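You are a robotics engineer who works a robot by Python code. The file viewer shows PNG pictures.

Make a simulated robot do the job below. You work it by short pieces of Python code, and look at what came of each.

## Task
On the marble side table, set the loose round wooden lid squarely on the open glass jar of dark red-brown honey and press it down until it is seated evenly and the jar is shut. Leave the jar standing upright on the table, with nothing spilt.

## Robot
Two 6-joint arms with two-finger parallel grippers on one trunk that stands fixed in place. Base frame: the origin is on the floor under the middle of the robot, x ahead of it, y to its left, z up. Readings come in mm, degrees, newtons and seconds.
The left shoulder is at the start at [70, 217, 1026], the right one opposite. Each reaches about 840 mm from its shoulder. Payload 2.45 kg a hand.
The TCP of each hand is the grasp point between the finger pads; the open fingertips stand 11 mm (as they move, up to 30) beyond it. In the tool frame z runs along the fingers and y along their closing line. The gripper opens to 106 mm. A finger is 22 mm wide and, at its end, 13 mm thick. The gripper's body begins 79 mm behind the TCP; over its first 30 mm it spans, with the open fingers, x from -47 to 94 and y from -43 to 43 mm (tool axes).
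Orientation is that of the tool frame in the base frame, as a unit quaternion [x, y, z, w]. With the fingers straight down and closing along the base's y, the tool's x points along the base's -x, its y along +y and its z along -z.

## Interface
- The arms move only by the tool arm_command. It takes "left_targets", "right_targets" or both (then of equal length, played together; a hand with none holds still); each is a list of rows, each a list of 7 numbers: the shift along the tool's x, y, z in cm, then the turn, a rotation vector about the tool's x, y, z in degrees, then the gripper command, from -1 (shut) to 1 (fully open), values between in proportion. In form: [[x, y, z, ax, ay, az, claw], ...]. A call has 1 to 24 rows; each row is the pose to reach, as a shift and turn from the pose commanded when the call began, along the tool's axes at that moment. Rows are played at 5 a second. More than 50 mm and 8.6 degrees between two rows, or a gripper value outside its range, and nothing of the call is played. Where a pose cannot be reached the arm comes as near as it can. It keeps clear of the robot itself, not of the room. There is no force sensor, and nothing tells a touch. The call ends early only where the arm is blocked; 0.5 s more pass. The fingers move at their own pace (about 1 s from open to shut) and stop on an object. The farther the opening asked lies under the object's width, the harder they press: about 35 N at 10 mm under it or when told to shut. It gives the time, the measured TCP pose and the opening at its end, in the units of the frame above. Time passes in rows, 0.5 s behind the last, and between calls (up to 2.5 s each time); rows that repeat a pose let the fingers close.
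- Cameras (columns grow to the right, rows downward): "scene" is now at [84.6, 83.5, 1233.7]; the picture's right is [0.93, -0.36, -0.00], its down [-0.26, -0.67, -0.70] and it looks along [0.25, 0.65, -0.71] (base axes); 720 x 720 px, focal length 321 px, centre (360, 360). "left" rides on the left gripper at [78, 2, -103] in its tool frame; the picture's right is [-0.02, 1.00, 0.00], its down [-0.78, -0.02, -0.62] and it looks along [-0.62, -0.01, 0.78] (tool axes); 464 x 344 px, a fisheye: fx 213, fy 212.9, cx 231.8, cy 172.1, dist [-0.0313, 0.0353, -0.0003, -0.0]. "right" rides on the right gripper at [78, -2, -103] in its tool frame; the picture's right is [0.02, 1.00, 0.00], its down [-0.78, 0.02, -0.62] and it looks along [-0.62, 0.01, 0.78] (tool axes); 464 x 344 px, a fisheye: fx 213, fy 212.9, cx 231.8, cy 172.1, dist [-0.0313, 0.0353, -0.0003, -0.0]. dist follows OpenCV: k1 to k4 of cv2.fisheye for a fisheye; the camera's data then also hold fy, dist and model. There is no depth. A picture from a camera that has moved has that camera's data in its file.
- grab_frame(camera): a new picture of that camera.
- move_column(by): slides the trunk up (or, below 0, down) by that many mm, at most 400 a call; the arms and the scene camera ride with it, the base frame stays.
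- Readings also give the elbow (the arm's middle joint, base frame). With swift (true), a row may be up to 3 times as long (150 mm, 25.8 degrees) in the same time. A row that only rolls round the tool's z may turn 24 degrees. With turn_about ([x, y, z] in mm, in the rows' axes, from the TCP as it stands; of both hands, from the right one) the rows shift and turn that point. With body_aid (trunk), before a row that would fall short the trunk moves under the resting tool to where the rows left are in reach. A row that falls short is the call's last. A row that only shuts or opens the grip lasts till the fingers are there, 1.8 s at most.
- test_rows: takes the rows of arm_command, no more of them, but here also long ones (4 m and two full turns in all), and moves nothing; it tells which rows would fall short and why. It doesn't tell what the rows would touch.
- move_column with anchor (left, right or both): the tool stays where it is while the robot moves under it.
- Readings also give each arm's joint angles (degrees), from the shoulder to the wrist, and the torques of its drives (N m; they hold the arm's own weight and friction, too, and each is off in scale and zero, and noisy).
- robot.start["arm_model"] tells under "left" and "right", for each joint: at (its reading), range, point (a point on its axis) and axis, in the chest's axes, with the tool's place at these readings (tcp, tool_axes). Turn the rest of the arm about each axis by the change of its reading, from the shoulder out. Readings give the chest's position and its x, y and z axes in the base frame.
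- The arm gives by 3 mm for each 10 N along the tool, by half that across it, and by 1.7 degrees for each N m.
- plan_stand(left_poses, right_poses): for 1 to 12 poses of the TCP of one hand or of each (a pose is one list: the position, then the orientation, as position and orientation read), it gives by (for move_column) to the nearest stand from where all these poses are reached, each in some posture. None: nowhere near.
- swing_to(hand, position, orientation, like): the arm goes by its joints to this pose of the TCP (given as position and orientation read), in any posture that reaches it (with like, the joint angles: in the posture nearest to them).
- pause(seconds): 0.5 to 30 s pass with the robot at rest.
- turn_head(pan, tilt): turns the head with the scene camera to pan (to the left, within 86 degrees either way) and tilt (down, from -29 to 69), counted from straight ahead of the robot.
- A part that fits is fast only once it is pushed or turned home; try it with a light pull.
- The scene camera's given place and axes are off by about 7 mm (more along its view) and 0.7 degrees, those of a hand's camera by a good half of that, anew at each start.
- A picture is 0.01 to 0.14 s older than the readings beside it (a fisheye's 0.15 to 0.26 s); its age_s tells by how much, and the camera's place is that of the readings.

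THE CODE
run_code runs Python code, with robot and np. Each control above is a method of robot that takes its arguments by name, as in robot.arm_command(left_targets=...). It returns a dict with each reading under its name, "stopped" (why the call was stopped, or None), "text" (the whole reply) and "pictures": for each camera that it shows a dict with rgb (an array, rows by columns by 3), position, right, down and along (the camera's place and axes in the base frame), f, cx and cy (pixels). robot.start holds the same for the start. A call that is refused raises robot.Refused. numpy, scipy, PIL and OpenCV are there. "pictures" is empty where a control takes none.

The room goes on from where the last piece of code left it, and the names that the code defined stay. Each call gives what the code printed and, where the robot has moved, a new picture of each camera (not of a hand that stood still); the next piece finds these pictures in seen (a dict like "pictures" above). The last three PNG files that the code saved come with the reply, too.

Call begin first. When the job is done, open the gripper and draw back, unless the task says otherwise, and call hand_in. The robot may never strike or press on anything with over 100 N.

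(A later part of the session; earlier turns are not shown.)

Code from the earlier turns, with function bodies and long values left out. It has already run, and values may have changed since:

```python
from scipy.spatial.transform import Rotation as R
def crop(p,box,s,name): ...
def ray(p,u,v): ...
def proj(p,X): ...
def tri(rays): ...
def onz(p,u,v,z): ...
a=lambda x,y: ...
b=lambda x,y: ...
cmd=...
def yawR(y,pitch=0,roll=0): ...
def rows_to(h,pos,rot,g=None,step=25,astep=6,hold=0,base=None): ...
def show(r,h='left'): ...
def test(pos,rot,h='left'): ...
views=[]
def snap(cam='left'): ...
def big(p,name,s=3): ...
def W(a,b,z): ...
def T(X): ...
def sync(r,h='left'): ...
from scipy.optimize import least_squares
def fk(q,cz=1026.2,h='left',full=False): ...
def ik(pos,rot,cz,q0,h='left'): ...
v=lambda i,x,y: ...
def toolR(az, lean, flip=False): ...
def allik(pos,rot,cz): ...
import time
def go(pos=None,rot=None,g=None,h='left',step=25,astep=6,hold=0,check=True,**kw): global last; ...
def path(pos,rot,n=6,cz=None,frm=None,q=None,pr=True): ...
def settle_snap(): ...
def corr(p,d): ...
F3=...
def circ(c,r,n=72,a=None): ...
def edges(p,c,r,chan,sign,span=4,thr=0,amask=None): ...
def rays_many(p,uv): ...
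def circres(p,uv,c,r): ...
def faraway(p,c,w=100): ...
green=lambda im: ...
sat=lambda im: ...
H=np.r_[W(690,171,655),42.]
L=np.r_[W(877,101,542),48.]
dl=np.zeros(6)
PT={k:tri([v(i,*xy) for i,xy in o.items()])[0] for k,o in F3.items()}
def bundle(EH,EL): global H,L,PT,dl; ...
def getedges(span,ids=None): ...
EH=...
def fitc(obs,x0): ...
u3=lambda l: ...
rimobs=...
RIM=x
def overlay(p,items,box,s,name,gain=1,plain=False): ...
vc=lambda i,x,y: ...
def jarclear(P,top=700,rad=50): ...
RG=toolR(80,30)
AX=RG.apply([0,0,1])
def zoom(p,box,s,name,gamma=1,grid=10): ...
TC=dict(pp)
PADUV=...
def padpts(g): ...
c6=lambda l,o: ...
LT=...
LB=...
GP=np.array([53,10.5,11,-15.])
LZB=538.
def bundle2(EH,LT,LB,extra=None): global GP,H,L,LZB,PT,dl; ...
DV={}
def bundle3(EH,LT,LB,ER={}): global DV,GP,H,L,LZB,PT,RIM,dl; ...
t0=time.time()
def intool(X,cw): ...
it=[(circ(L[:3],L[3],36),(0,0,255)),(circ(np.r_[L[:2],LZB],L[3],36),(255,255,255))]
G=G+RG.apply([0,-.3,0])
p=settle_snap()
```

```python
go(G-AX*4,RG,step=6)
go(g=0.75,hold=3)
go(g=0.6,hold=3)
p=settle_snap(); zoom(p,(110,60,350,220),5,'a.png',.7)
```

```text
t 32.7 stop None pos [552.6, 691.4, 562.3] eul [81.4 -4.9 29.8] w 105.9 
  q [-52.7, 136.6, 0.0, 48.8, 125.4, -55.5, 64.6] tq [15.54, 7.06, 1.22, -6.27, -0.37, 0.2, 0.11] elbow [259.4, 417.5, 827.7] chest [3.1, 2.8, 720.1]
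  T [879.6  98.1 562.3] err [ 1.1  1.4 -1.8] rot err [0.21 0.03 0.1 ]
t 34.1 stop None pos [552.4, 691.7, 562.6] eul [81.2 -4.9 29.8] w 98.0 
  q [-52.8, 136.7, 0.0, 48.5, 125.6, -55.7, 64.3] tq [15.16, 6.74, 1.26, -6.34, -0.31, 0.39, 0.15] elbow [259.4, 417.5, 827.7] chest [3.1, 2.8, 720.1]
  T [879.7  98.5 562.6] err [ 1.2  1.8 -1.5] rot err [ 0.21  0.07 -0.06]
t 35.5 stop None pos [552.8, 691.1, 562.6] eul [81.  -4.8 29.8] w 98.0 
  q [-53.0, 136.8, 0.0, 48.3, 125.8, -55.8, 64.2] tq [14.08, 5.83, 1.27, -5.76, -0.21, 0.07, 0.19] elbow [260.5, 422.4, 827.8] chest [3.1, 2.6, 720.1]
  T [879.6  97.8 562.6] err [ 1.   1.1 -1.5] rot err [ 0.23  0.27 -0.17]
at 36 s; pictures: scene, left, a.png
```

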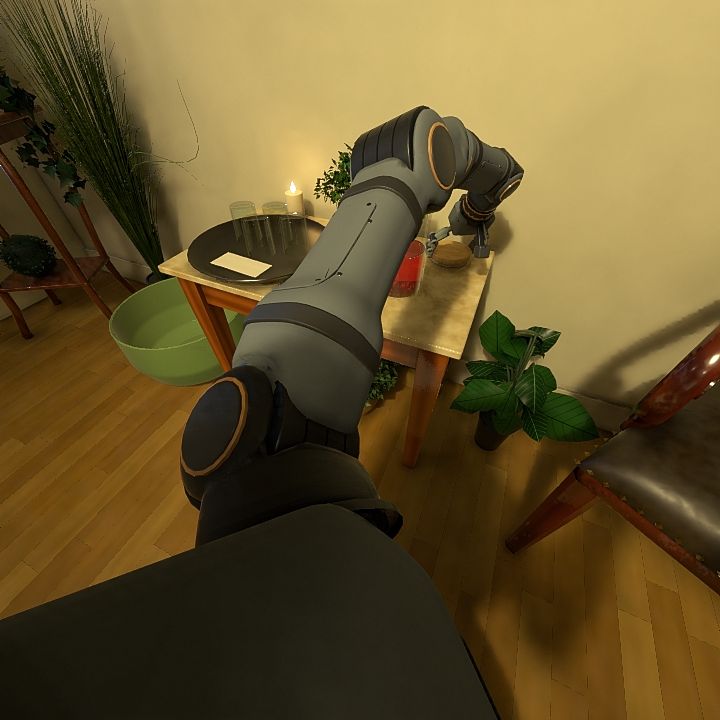

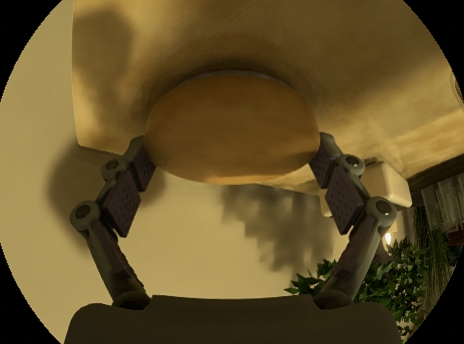

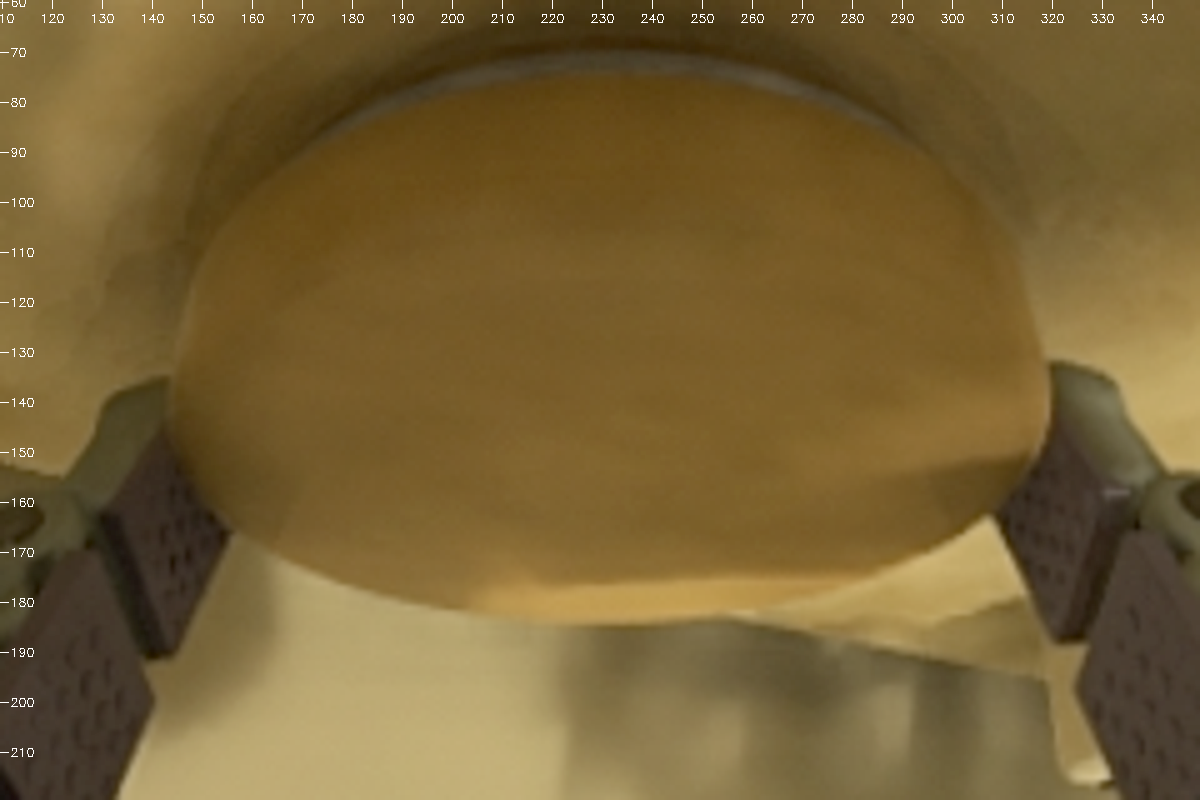

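```python
pg=p
go(cmd['left'][0]+[0,0,15],RG,step=5); p=settle_snap(); zoom(p,(110,60,350,220),5,'a.png',.7)
go(W(820,45,665),RG,step=12); p=settle_snap(); zoom(p,(110,60,350,220),5,'b.png',.7)
```

```text
t 37.1 stop None pos [552.4, 691.1, 578.0] eul [81.2 -4.7 29.7] w 98.0 
  q [-51.5, 137.0, 0.0, 47.8, 125.9, -57.4, 63.3] tq [15.09, 7.39, 1.2, -6.63, -0.33, 0.22, 0.08] elbow [258.6, 420.4, 834.2] chest [3.2, 2.9, 720.1]
  T [879.3  98.1 578. ] err [ 0.7  1.4 -1.1] rot err [0.13 0.29 0.09]
t 40.0 stop None pos [547.8, 613.1, 664.3] eul [81.1 -4.8 29.7] w 98.0 
  q [-33.1, 141.5, 0.0, 64.8, 118.0, -66.5, 73.7] tq [14.21, 8.73, 1.12, -6.16, -0.45, 0.12, 0.12] elbow [221.6, 401.2, 899.6] chest [3.1, 2.7, 720.1]
  T [820.9  46.2 664.3] err [ 0.9  1.2 -0.7] rot err [ 0.05  0.26 -0.09]
at 40 s; pictures: scene, left, a.png, b.png
```

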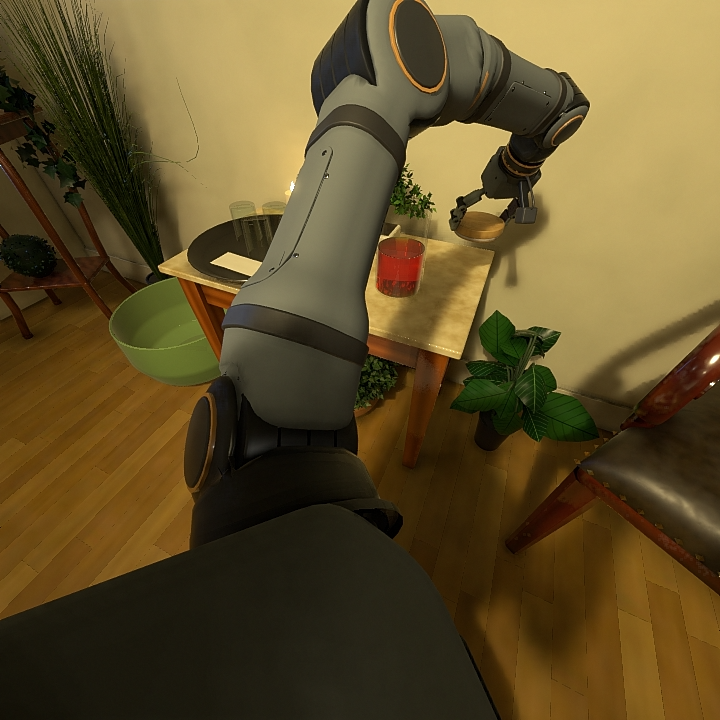

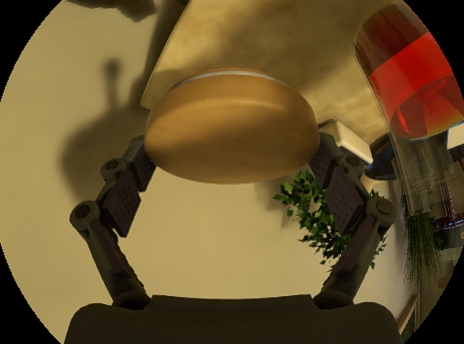

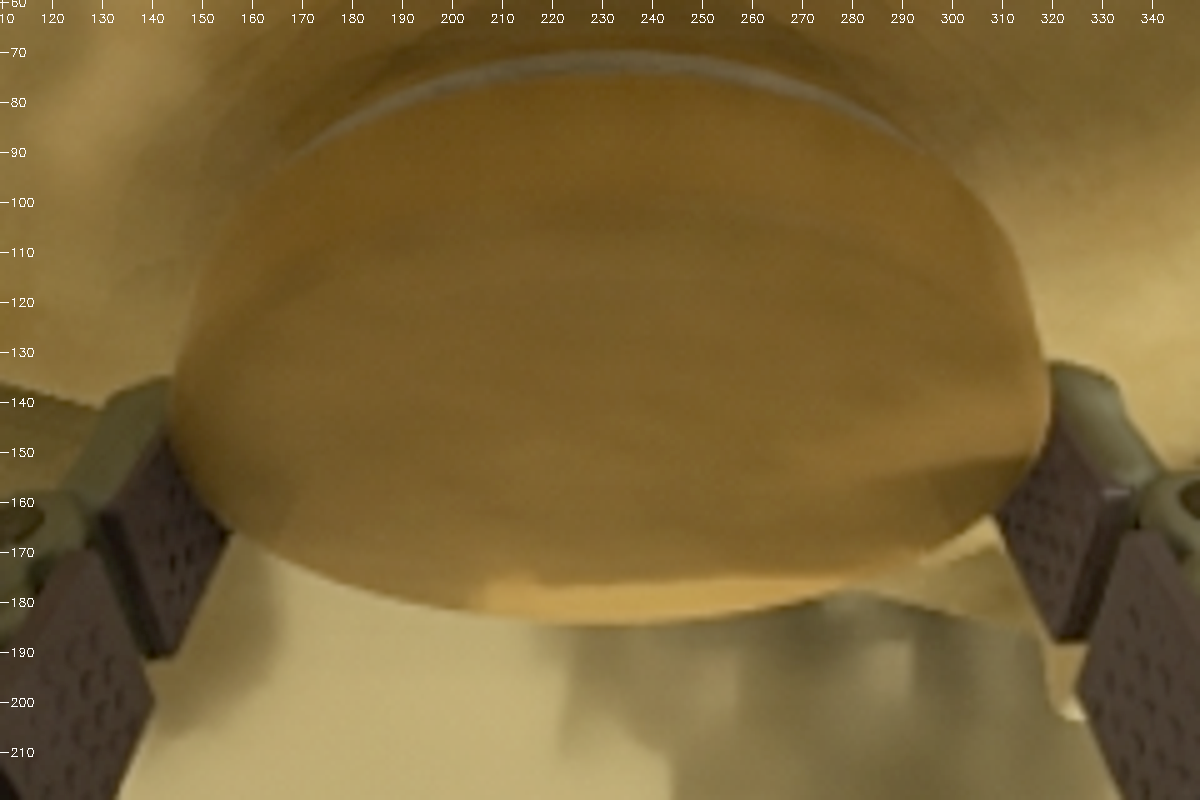

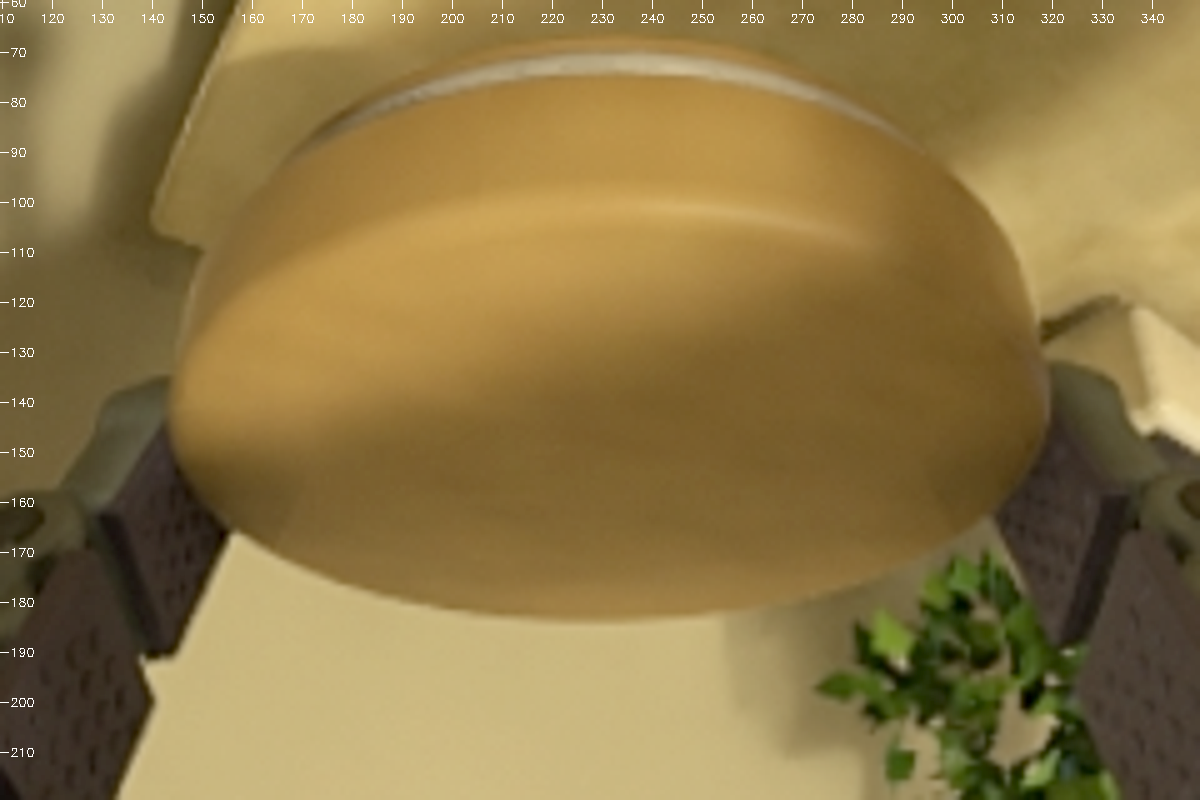

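```python
RP=toolR(120,30); FW=np.array([np.cos(np.radians(120)),np.sin(np.radians(120)),0]); SD=np.cross([0,0,1],FW)
JAR=np.r_[H[:2],0]
B1=W(790,70,770); B2=JAR-FW*70+[0,0,765]
ok,q=path(B1,RG); ok2,q=path(B2,RP,frm=(B1,RG),q=q); ok3,q=path(JAR+[0,0,745],RP,frm=(B2,RP),q=q); print(ok,ok2,ok3)
if ok and ok2:
    go(B1,RG,step=15); p=settle_snap(); big(p,'a.png')
    go(B2,RP,step=12,astep=4); p=settle_snap(); big(p,'b.png'); print(len(views))
```

```text
6 [-22. 143.   0.  63. 118. -78.  67.] 0.0 elb [411. 149. 930.] wr [701.   8. 958.] clr 233.0
   6 [-13. 141.   0.  76. 114. -99. 110.] 0.0 elb [392. 177. 941.] wr [662.  -0. 953.] clr 229.0
   6 [  -7.  129.    0.   76.  101. -101.  106.] 0.0 elb [403. 231. 903.] wr [680.  67. 933.] clr 188.0
True True True
t 42.5 stop None pos [509.0, 608.4, 768.2] eul [81.2 -4.9 29.8] w 98.0 
  q [-20.7, 142.7, 0.0, 63.7, 117.8, -78.1, 67.2] tq [11.82, 9.53, 1.1, -5.9, -0.45, 0.2, 0.1] elbow [180.9, 397.2, 931.6] chest [2.9, 2.6, 720.1]
  T [790.1  70.3 768.2] err [ 0.1  0.3 -1.8] rot err [ 0.21  0.07 -0.06]
t 45.5 stop None pos [413.0, 562.5, 764.1] eul [116.5  14.9  26.8] w 98.0 
  q [-12.3, 141.4, 0.0, 76.7, 114.1, -99.2, 110.1] tq [10.15, 9.38, 1.36, -4.77, -0.49, -0.36, 0.16] elbow [149.3, 398.7, 941.3] chest [3.0, 2.7, 720.1]
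  T [689.8 105.7 764.1] err [-0.7  1.1 -0.9] rot err [0.21 0.39 0.13]
18
at 46 s; pictures: scene, left, a.png, b.png
```

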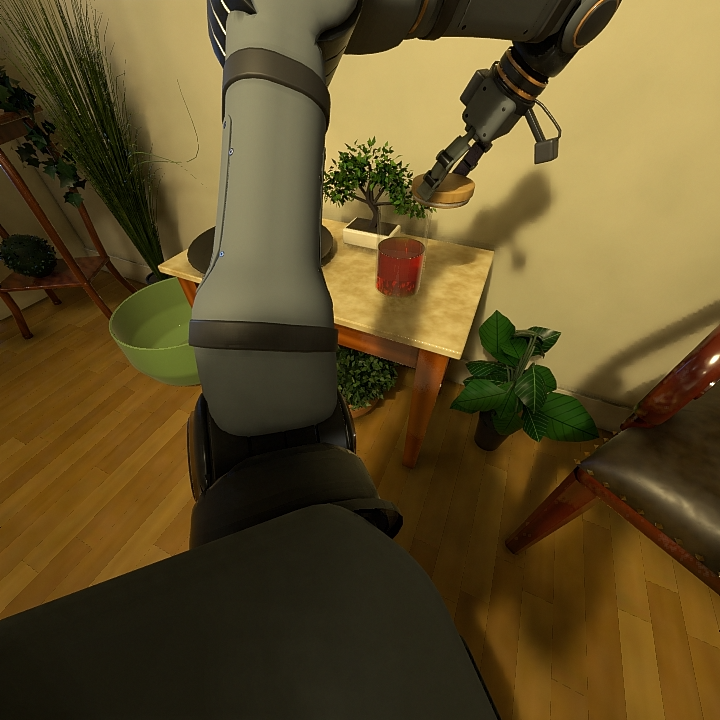

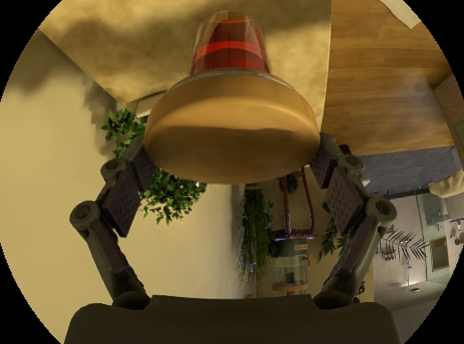

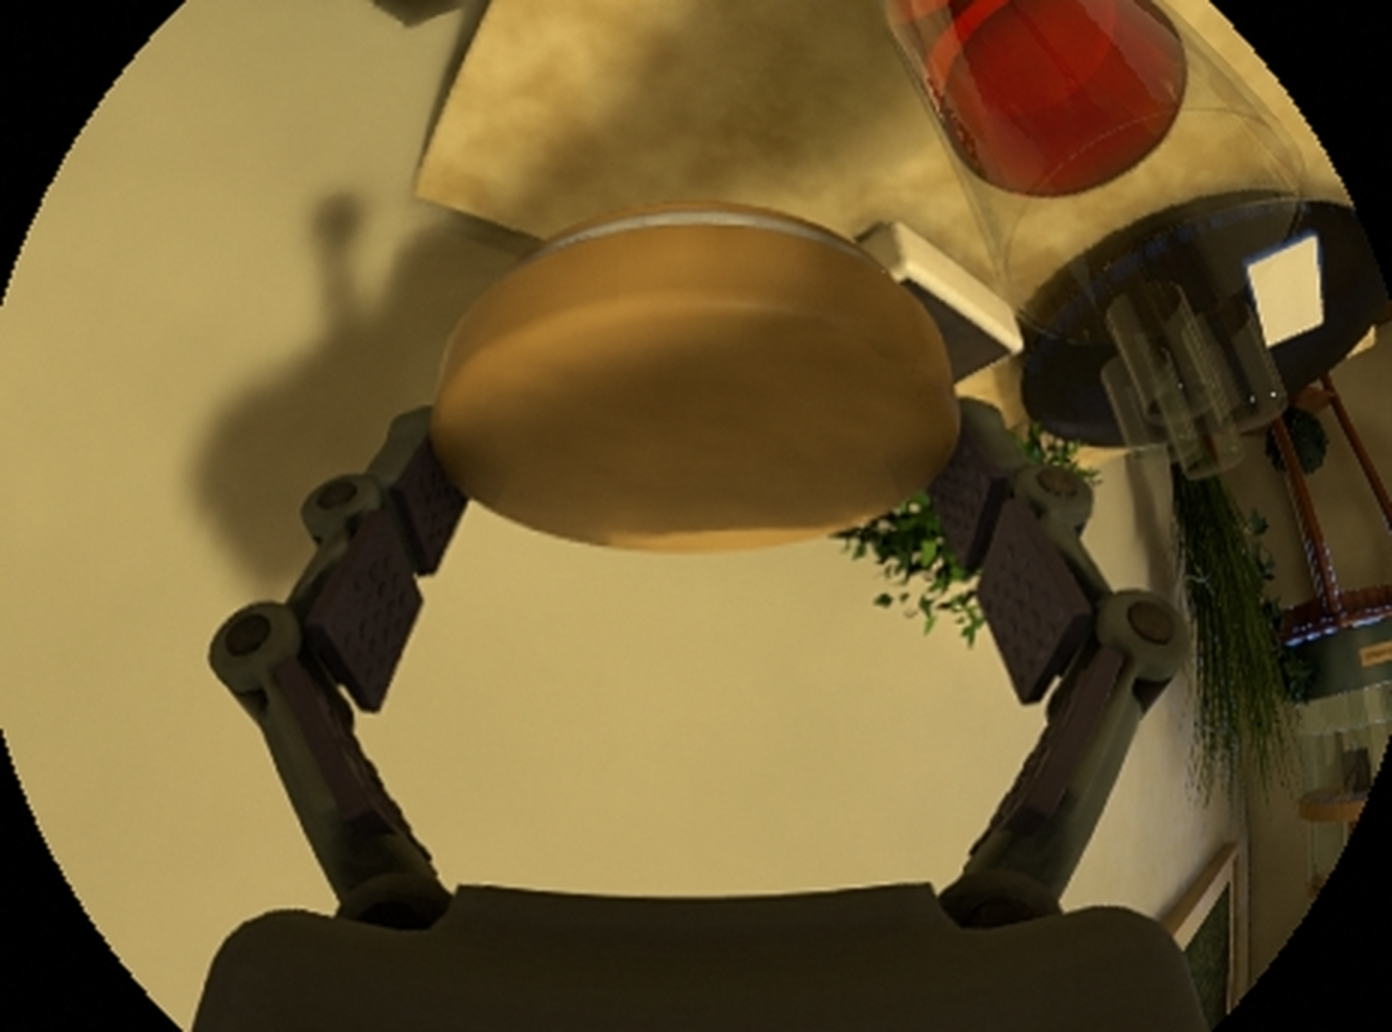

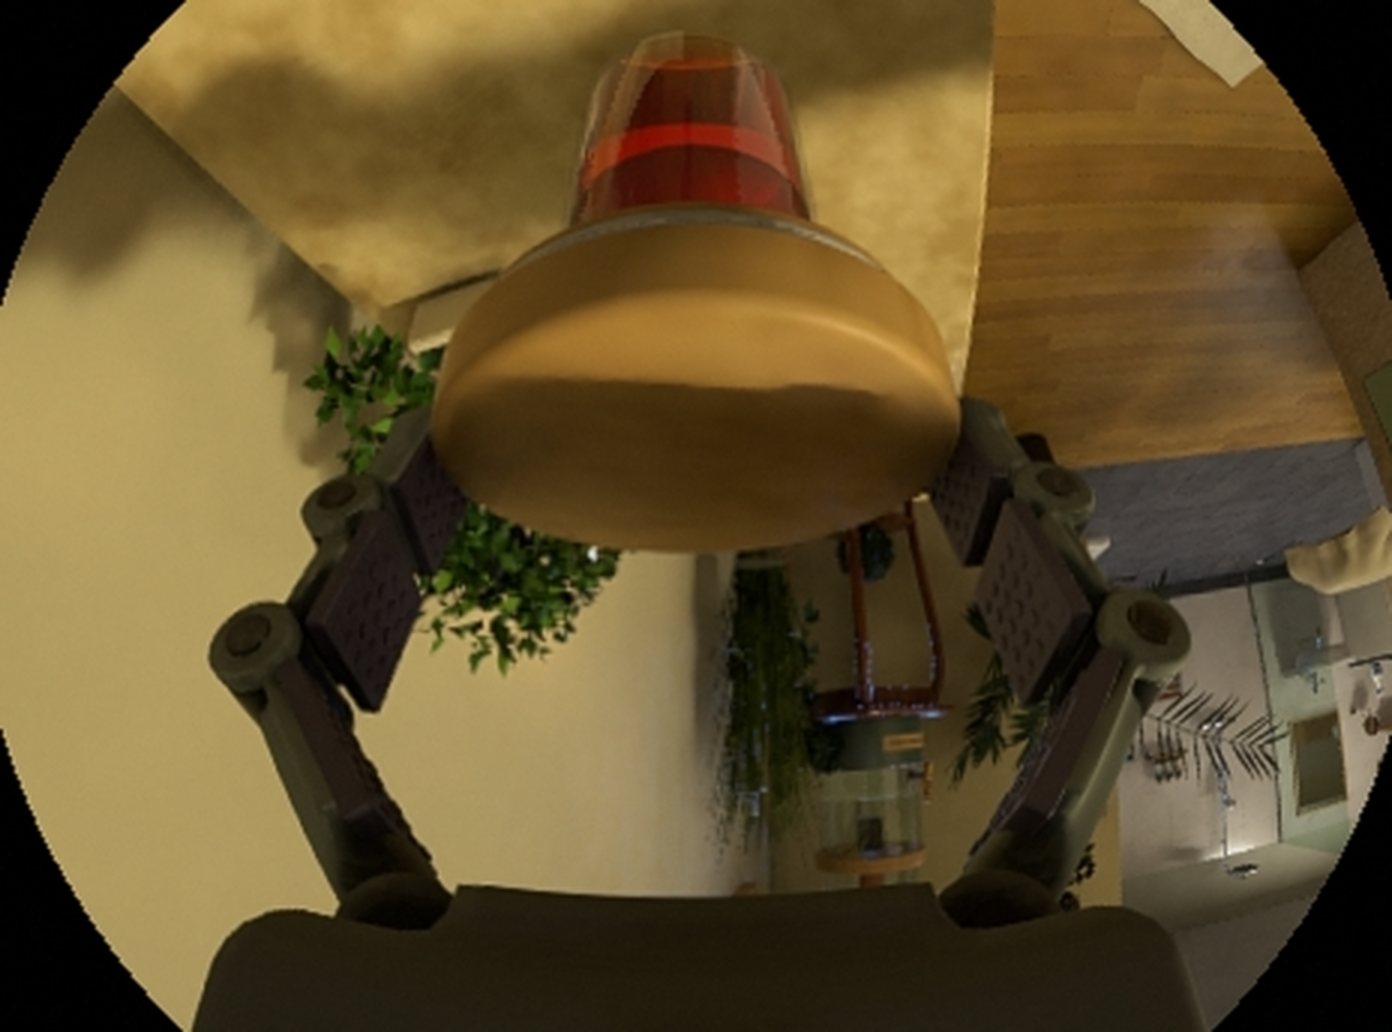

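```python
ct=corr(TC,dl)
c5=lambda l,o=(110,60):np.array(l,float)/5-.5+o
top=c5([(172,420),(190,478),(232,528),(300,566),(400,601),(500,619),(600,624),(700,616),(800,596),(900,563),(990,512),(1035,455),(1050,400)])
bot=c5([(205,250),(240,200),(295,156),(400,107),(500,83),(620,73),(720,79),(820,103),(920,150),(985,205),(1015,255)])
def lidfit(top,bot,r=49.4,th=13.1,fixtilt=False):
    def f(x):
        Rl=RG*R.from_euler('yx',x[3:5],degrees=True)  # world-aligned frame at grasp
        c=dict(ct); c['position']=Rl.apply(ct['position']-x[:3])
        for k in('right','down','along'): c[k]=Rl.apply(ct[k])
        return np.r_[circres(c,top,np.zeros(3),r-.5),circres(c,bot,np.array([0,0,-x[5]]),r-.3),(x[5]-th)/1,x[3:5]/(0.05 if fixtilt else 3)]
    s=least_squares(f,[0,0,3,0,0,th]); return s.x,s.fun
for ft in (True,False):
    x,f_=lidfit(top,bot,fixtilt=ft); print(x.round(2),f_.round(1))
LO=lidfit(top,bot,fixtilt=True)[0][:3]
print('offset fw,sd,z',RP.apply(LO)@FW,RP.apply(LO)@SD,RP.apply(LO)[2])
go(JAR+[0,0,742]-RP.apply(LO),RP,step=12); p=settle_snap(); ps=snap('scene')
it=[(circ(RIM[:3],RIM[3],36),(0,255,255)),(circ(H[:3],H[3],36),(0,255,0))]
overlay(corr(p,dl),it,(130,0,340,190),5,'a.png',2)
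zoom(ps,(350,160,470,310),7,'b.png',.9)
overlay(corr(views[16],dl),it,(290,0,450,130),7,'c.png',2)
```

```text
[ 0.81 -0.15  4.2   0.02 -0.02 13.81] [-0.8 -1.1 -0.1 -0.4  0.8  1.8  1.9  0.2 -1.7 -2.  -0.9 -0.7  0.7  0.2
  0.5  0.2 -0.3 -0.7 -0.5  0.2  0.5  0.7  0.8  0.5  0.7  0.4 -0.5]
[ 1.46  0.12  4.41  1.01 -0.71 12.28] [-0.5 -0.6  0.1 -0.7 -0.1  0.7  1.   0.  -1.  -0.6  0.5  0.   0.3  0.6
  1.   0.7  0.  -0.6 -0.7 -0.2 -0.1  0.1  0.3  0.1 -0.8  0.3 -0.2]
offset fw,sd,z 1.3958068616175663 -0.15117611368124656 -4.043984485342044
t 47.6 stop None pos [379.0, 621.2, 745.3] eul [116.5  14.8  26.7] w 98.0 
  q [-5.9, 129.0, 0.0, 77.1, 100.4, -101.9, 106.4] tq [9.44, 11.43, 1.25, -3.54, -0.61, -0.35, 0.18] elbow [119.3, 444.5, 904.4] chest [2.8, 3.0, 720.1]
  T [707.2 171.3 745.3] err [-0.9  0.3 -0.7] rot err [0.15 0.3  0.12]
at 48 s; pictures: scene, left, a.png, b.png, c.png
```

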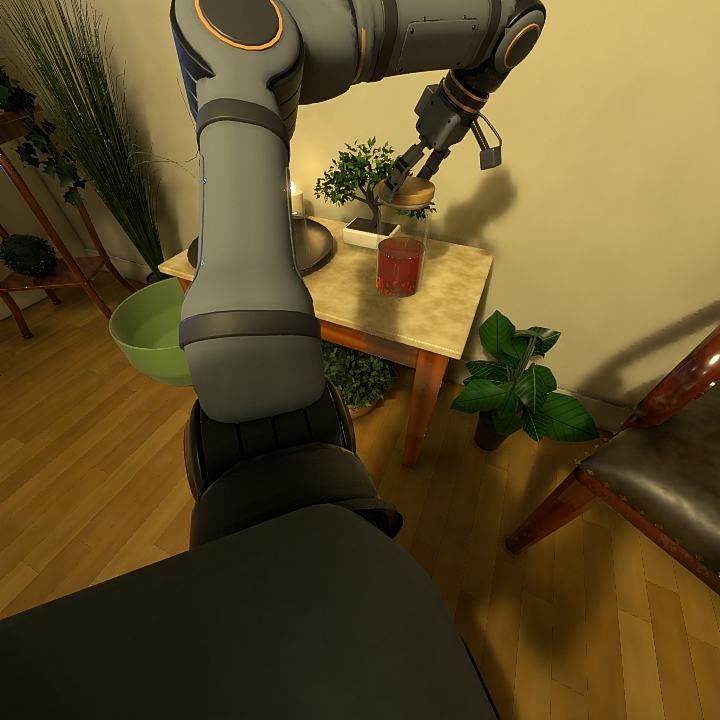

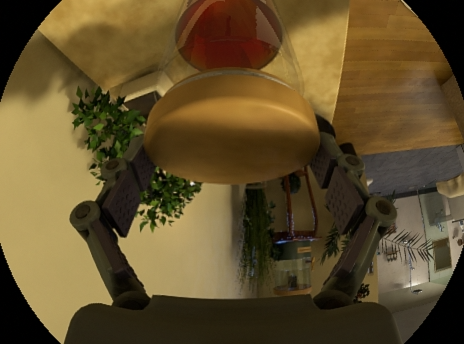

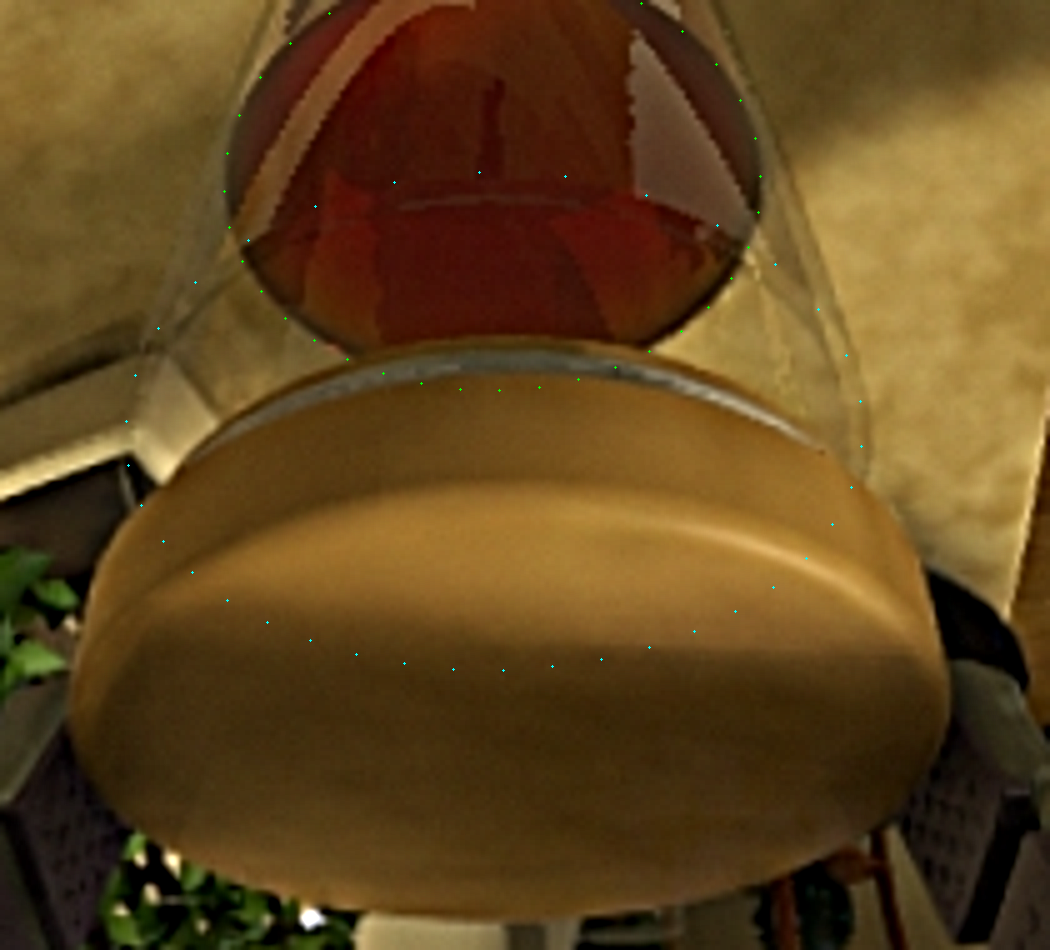

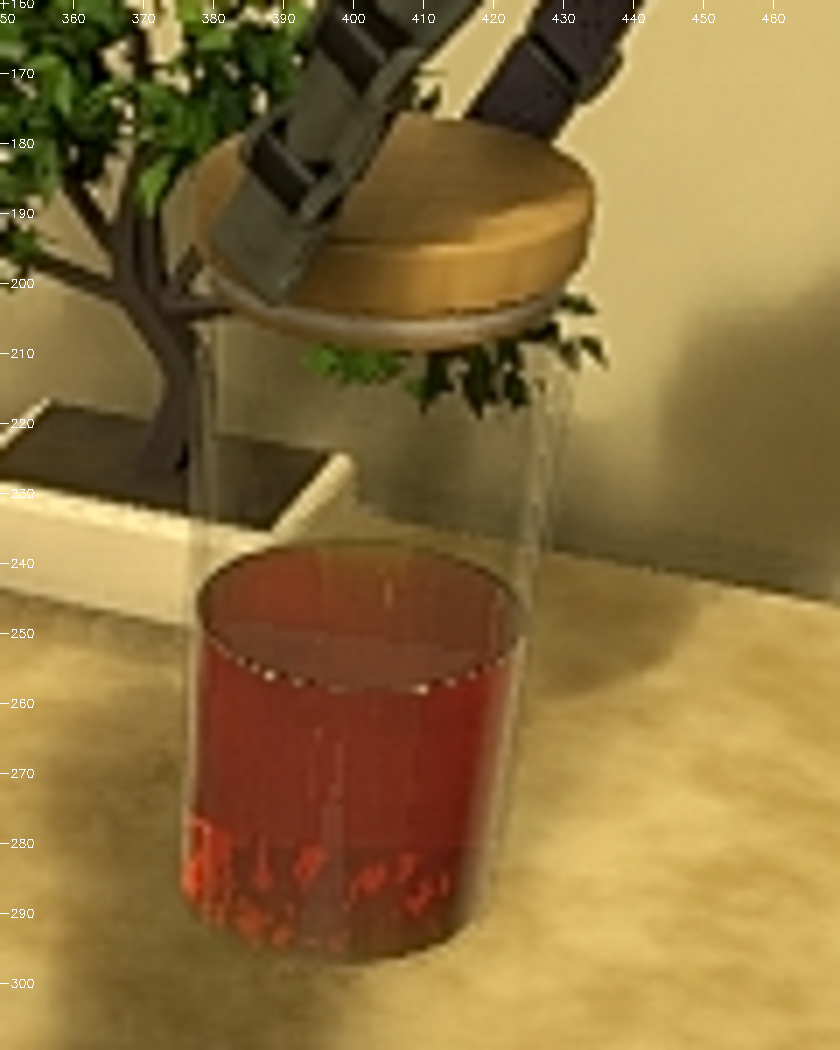

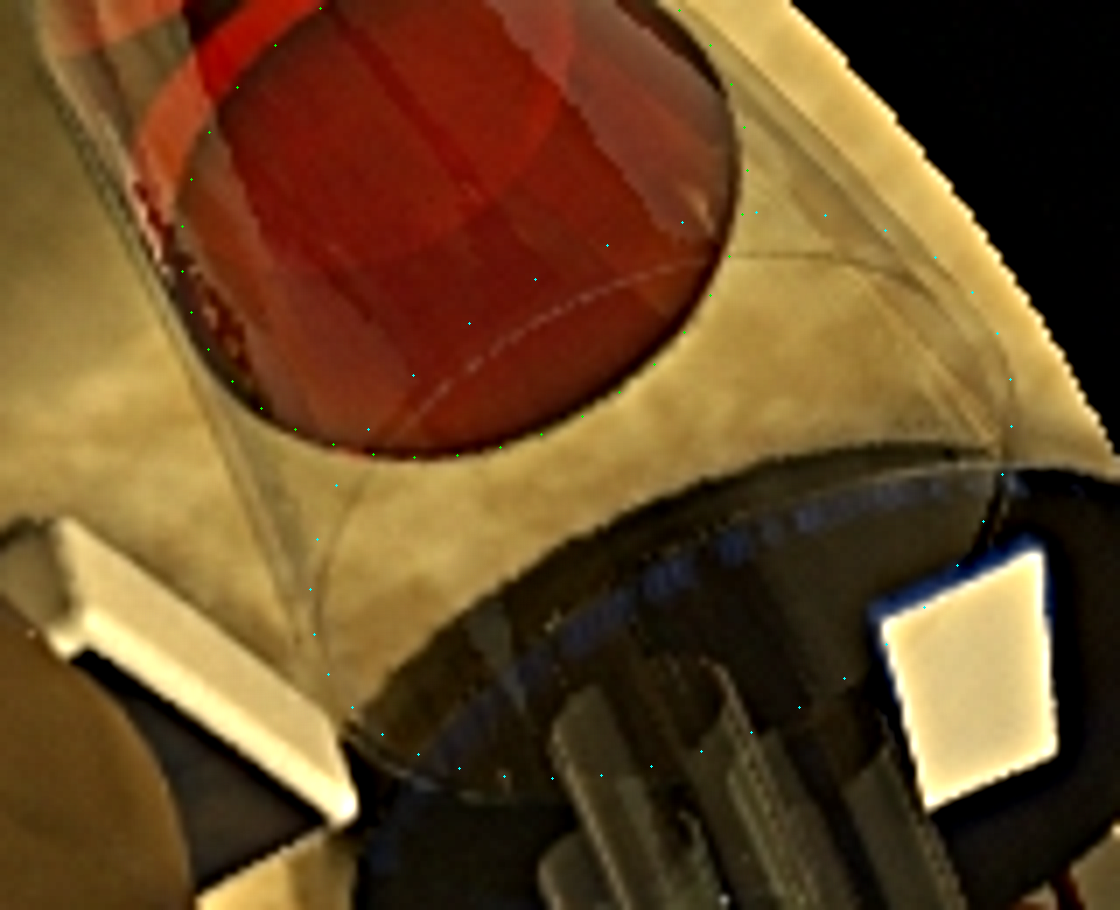

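```python
cw=corr(p,dl)
def fromtool(Xt,cw):
    ct=corr(TC,dl); Mw=np.array([cw['right'],cw['down'],cw['along']]); Mt=np.array([ct['right'],ct['down'],ct['along']])
    return Mw.T@(Mt@(Xt-ct['position']))+cw['position']
Lw=fromtool(LO,cw); print('lid top centre by hand cam',T(Lw))
eh=edges(cw,H[:3],H[3],green,1,3,4,faraway(cw,H,115))
eh=eh[((eh[:,1]<66)&(eh[:,1]>12))]
s=least_squares(lambda x:circres(cw,eh,x,H[3]),H[:3],loss='soft_l1',f_scale=.4); print('honey',T(s.x),len(eh),s.fun.std(),'off fw,sd',(s.x-Lw)@FW,(s.x-Lw)@SD)
s=least_squares(lambda x:circres(cw,eh,np.r_[x,H[2]],H[3]),H[:2],loss='soft_l1',f_scale=.4); x=np.r_[s.x,0]; print('honey z fixed',T(x),s.fun.std(),'off fw,sd',(x-Lw)@FW,(x-Lw)@SD)
# rim inner edge in two views
ri={18:c5([(175,335),(215,290),(300,235),(405,207),(500,199),(600,204),(700,228),(770,280),(815,330)],(130,0)),
    16:np.array([(320,600),(350,510),(410,415),(500,345),(600,292),(700,260),(800,255),(900,275),(965,340),(998,440)])/7-.5+(290,0)}
for i in ri:
    c=corr(views[i],dl)
    s=least_squares(lambda x:circres(c,ri[i],np.r_[H[:2],x[0]],x[1]),[700,47]); print(i,s.x,s.fun.round(1))
    s=least_squares(lambda x:circres(c,ri[i],x,47),np.r_[H[:2],700]); print(i,T(s.x),s.fun.round(1))
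# scene
c7=lambda l:np.array(l,float)/7-.5+(350,160)
hs=c7([(197,605),(215,575),(260,553),(350,540),(430,548),(490,575),(522,615),(515,650),(480,675),(420,690),(340,688),(270,675),(220,645)])
s=least_squares(lambda x:circres(ps,hs,np.r_[x[:2],H[2]],x[2]),np.r_[H[:2],46]); Hs=np.r_[s.x[:2],H[2]]; print('scene honey',T(Hs),s.x[2],s.fun.round(1))
ls=c7([(191,190),(200,160),(235,135),(410,113),(465,120),(550,145),(585,175),(595,200)])
lb=c7([(198,250),(290,303),(380,316),(460,316),(530,300),(575,270)])
s=least_squares(lambda x:np.r_[circres(ps,ls,np.r_[x[:2],Lw[2]],x[2]-.5),circres(ps,lb,np.r_[x[:2],Lw[2]-x[3]],x[2])],np.r_[H[:2],49,13]); Ls=np.r_[s.x[:2],Lw[2]]; print('scene lid',T(Ls),s.x[2:],s.fun.round(1))
vd=Hs-ps['position']; vd[2]=0; vd/=np.linalg.norm(vd); lat=np.cross([0,0,1],vd)
print('scene jar-lid: along',(Hs-Ls)@vd,'left',(Hs-Ls)@lat, 'lat.FW',lat@FW,'lat.SD',lat@SD)
```

```text
lid top centre by hand cam [707.5 173.4 741.3]
honey [708.2 171.7 629.3] 26 0.181169219538804 off fw,sd -1.4022537245660205 -1.0615444257687083
honey z fixed [708.1 171.5   0. ] 0.1843275581025252 off fw,sd -1.7032554264020796 -1.0376765129207473
18 [699.29747074  47.76103759] [-0.7 -0.3  0.1 -1.  -1.1  0.3  2.3  0.5 -0.1]
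18 [707.6 170.8 700.8] [-0.   0.3  0.5 -0.8 -1.1  0.1  1.9 -0.  -0.8]
16 [698.45331066  45.9951939 ] [ 2.6  1.4  1.5 -0.3 -1.1 -1.  -1.3 -0.4 -1.2 -0.1]
16 [710.5 172.1 699.7] [ 0.1 -0.3  0.7 -0.3 -0.4 -0.  -0.1  0.8 -0.4 -0. ]
scene honey [704.7 172.1 629.6] 46.08302113632314 [ 0.3  0.3 -0.1 -0.2  0.3 -0.3 -0.4  0.2  0.4  0.3 -0.5  0.1 -0.3]
scene lid [709.6 176.1 741.3] [50.23868396 15.6358184 ] [ 1.  -0.3 -0.   0.6  0.2 -0.3 -0.7  0.7 -0.9 -0.4 -0.1  0.7  0.1 -0.5]
scene jar-lid: along -5.899437476934216 left -2.519004613085921 lat.FW 0.8533301706491928 lat.SD 0.5213709043088418
at 48 s; pictures: none, as the robot has not moved
```

```python
def measure(p,ps=None):
    cw=corr(p,dl); Lw=fromtool(LO,cw)
    eh=edges(cw,H[:3],H[3],green,1,3,4,faraway(cw,H,115)); eh=eh[((eh[:,1]<62)&(eh[:,1]>8))]
    s=least_squares(lambda x:circres(cw,eh,x,H[3]),H[:3],loss='soft_l1',f_scale=.4); print('lid',T(Lw),'honey',T(s.x),len(eh),s.fun.std().round(2),'off fw,sd',((s.x-Lw)@FW).round(1),((s.x-Lw)@SD).round(1))
    s=least_squares(lambda x:circres(cw,eh,np.r_[x,H[2]],H[3]),H[:2],loss='soft_l1',f_scale=.4); x=np.r_[s.x,0]; print(' z fixed',((x-Lw)@FW).round(1),((x-Lw)@SD).round(1))
    return cw,Lw
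go(cmd['left'][0]-1.8*FW-1.0*SD+[0,0,-9],RP,step=4); p=settle_snap(); ps=snap('scene')
cw,Lw=measure(p)
it=[(circ(np.r_[Lw[:2],700],47,72),(0,255,255)),(circ(np.r_[Lw[:2],H[2]],H[3],36),(0,255,0))]
overlay(cw,it,(130,0,340,190),5,'a.png',2)
zoom(ps,(360,170,450,270),10,'b.png',.9)
```

```text
t 49.0 stop None pos [381.6, 621.5, 735.4] eul [116.7  14.8  26.7] w 98.0 
  q [-6.2, 128.4, 0.0, 78.2, 100.0, -101.3, 107.7] tq [8.87, 11.99, 1.25, -3.6, -0.5, -0.19, 0.14] elbow [119.7, 450.6, 899.9] chest [2.9, 2.9, 720.1]
  T [709.3 169.6 735.4] err [ 0.7  0.7 -1.6] rot err [0.16 0.25 0.27]
lid [707.8 171.6 731.7] honey [708.  172.6 629.2] 17 0.18 off fw,sd 1.0 0.0
 z fixed 0.9 0.0
at 50 s; pictures: scene, left, a.png, b.png
```

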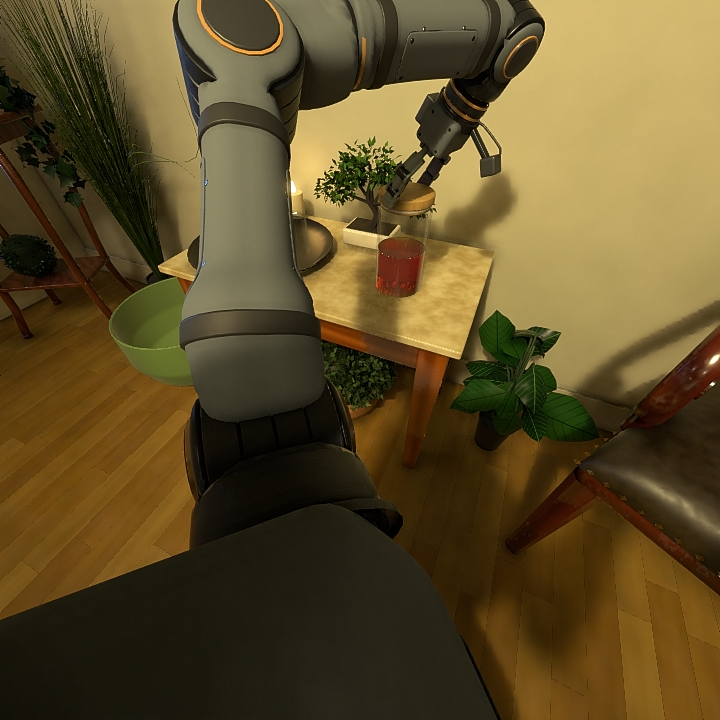

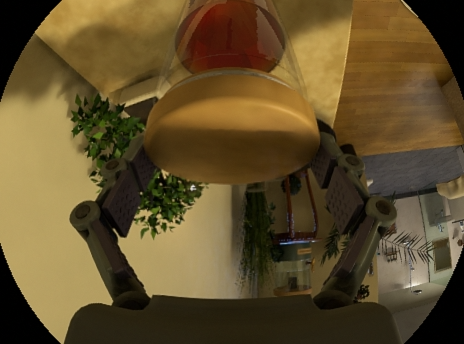

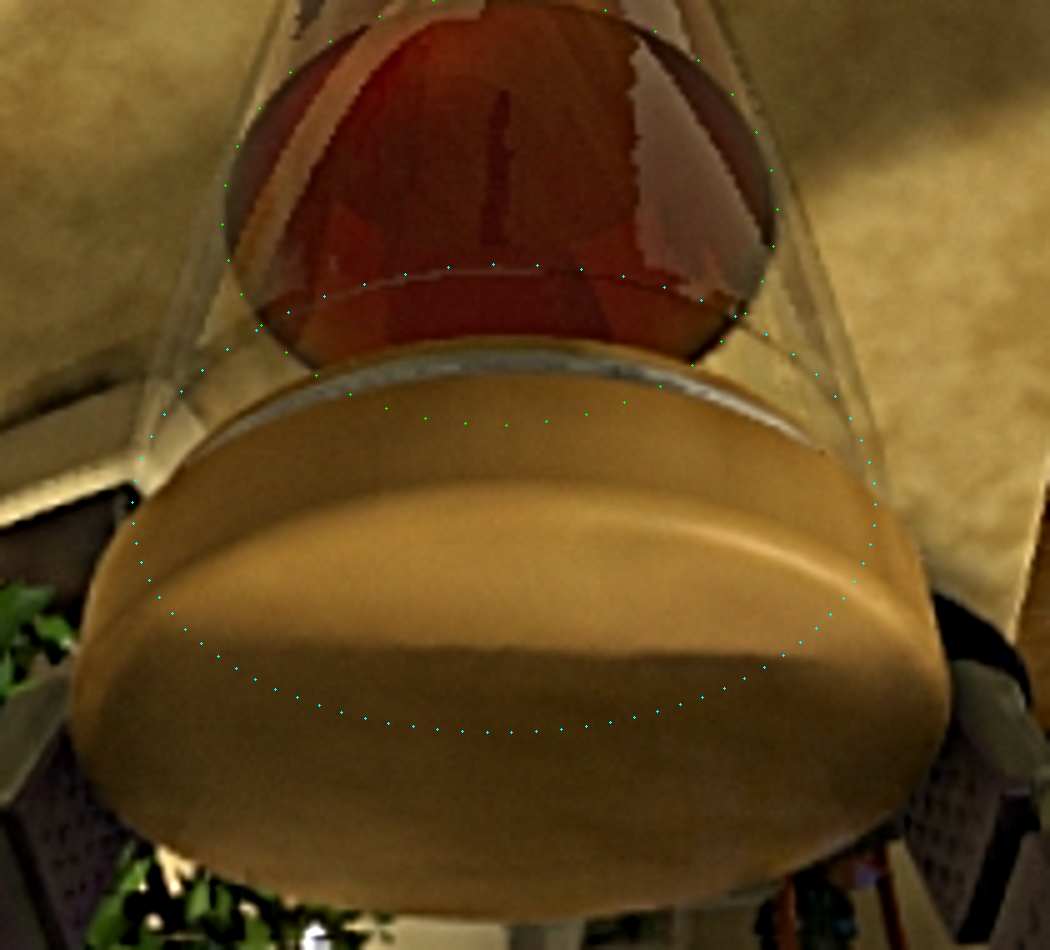

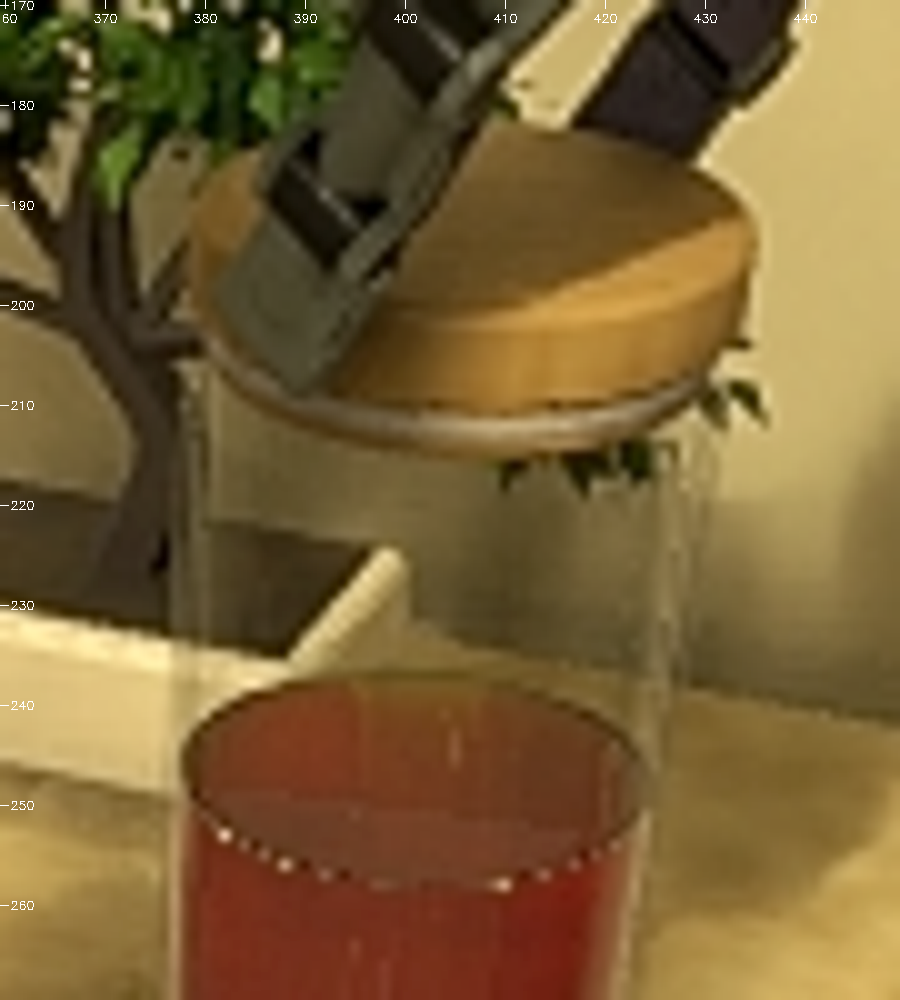

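```python
go(cmd['left'][0]+0.8*FW+[0,0,-9],RP,step=2); p=settle_snap(); ps=snap('scene')
cw,Lw=measure(p)
it=[(circ(np.r_[Lw[:2],700],47,72),(0,255,255)),(circ(np.r_[Lw[:2],H[2]],H[3],36),(0,255,0))]
overlay(cw,it,(130,0,340,190),5,'a.png',2)
zoom(ps,(360,170,450,270),10,'b.png',.9)
```

```text
t 51.0 stop None pos [381.8, 621.0, 727.2] eul [116.7  14.8  26.8] w 98.0 
  q [-5.9, 127.1, 0.0, 79.3, 98.8, -101.1, 108.6] tq [9.52, 11.38, 1.1, -3.43, -0.62, -0.39, 0.11] elbow [116.9, 452.1, 898.0] chest [2.8, 2.8, 720.1]
  T [709.1 169.1 727.2] err [ 0.3 -0.6 -0.8] rot err [0.26 0.2  0.24]
lid [708.6 171.6 723. ] honey [708.6 171.4 629.8] 13 0.17 off fw,sd -0.3 -0.1
 z fixed -0.3 -0.1
at 52 s; pictures: scene, left, a.png, b.png
```

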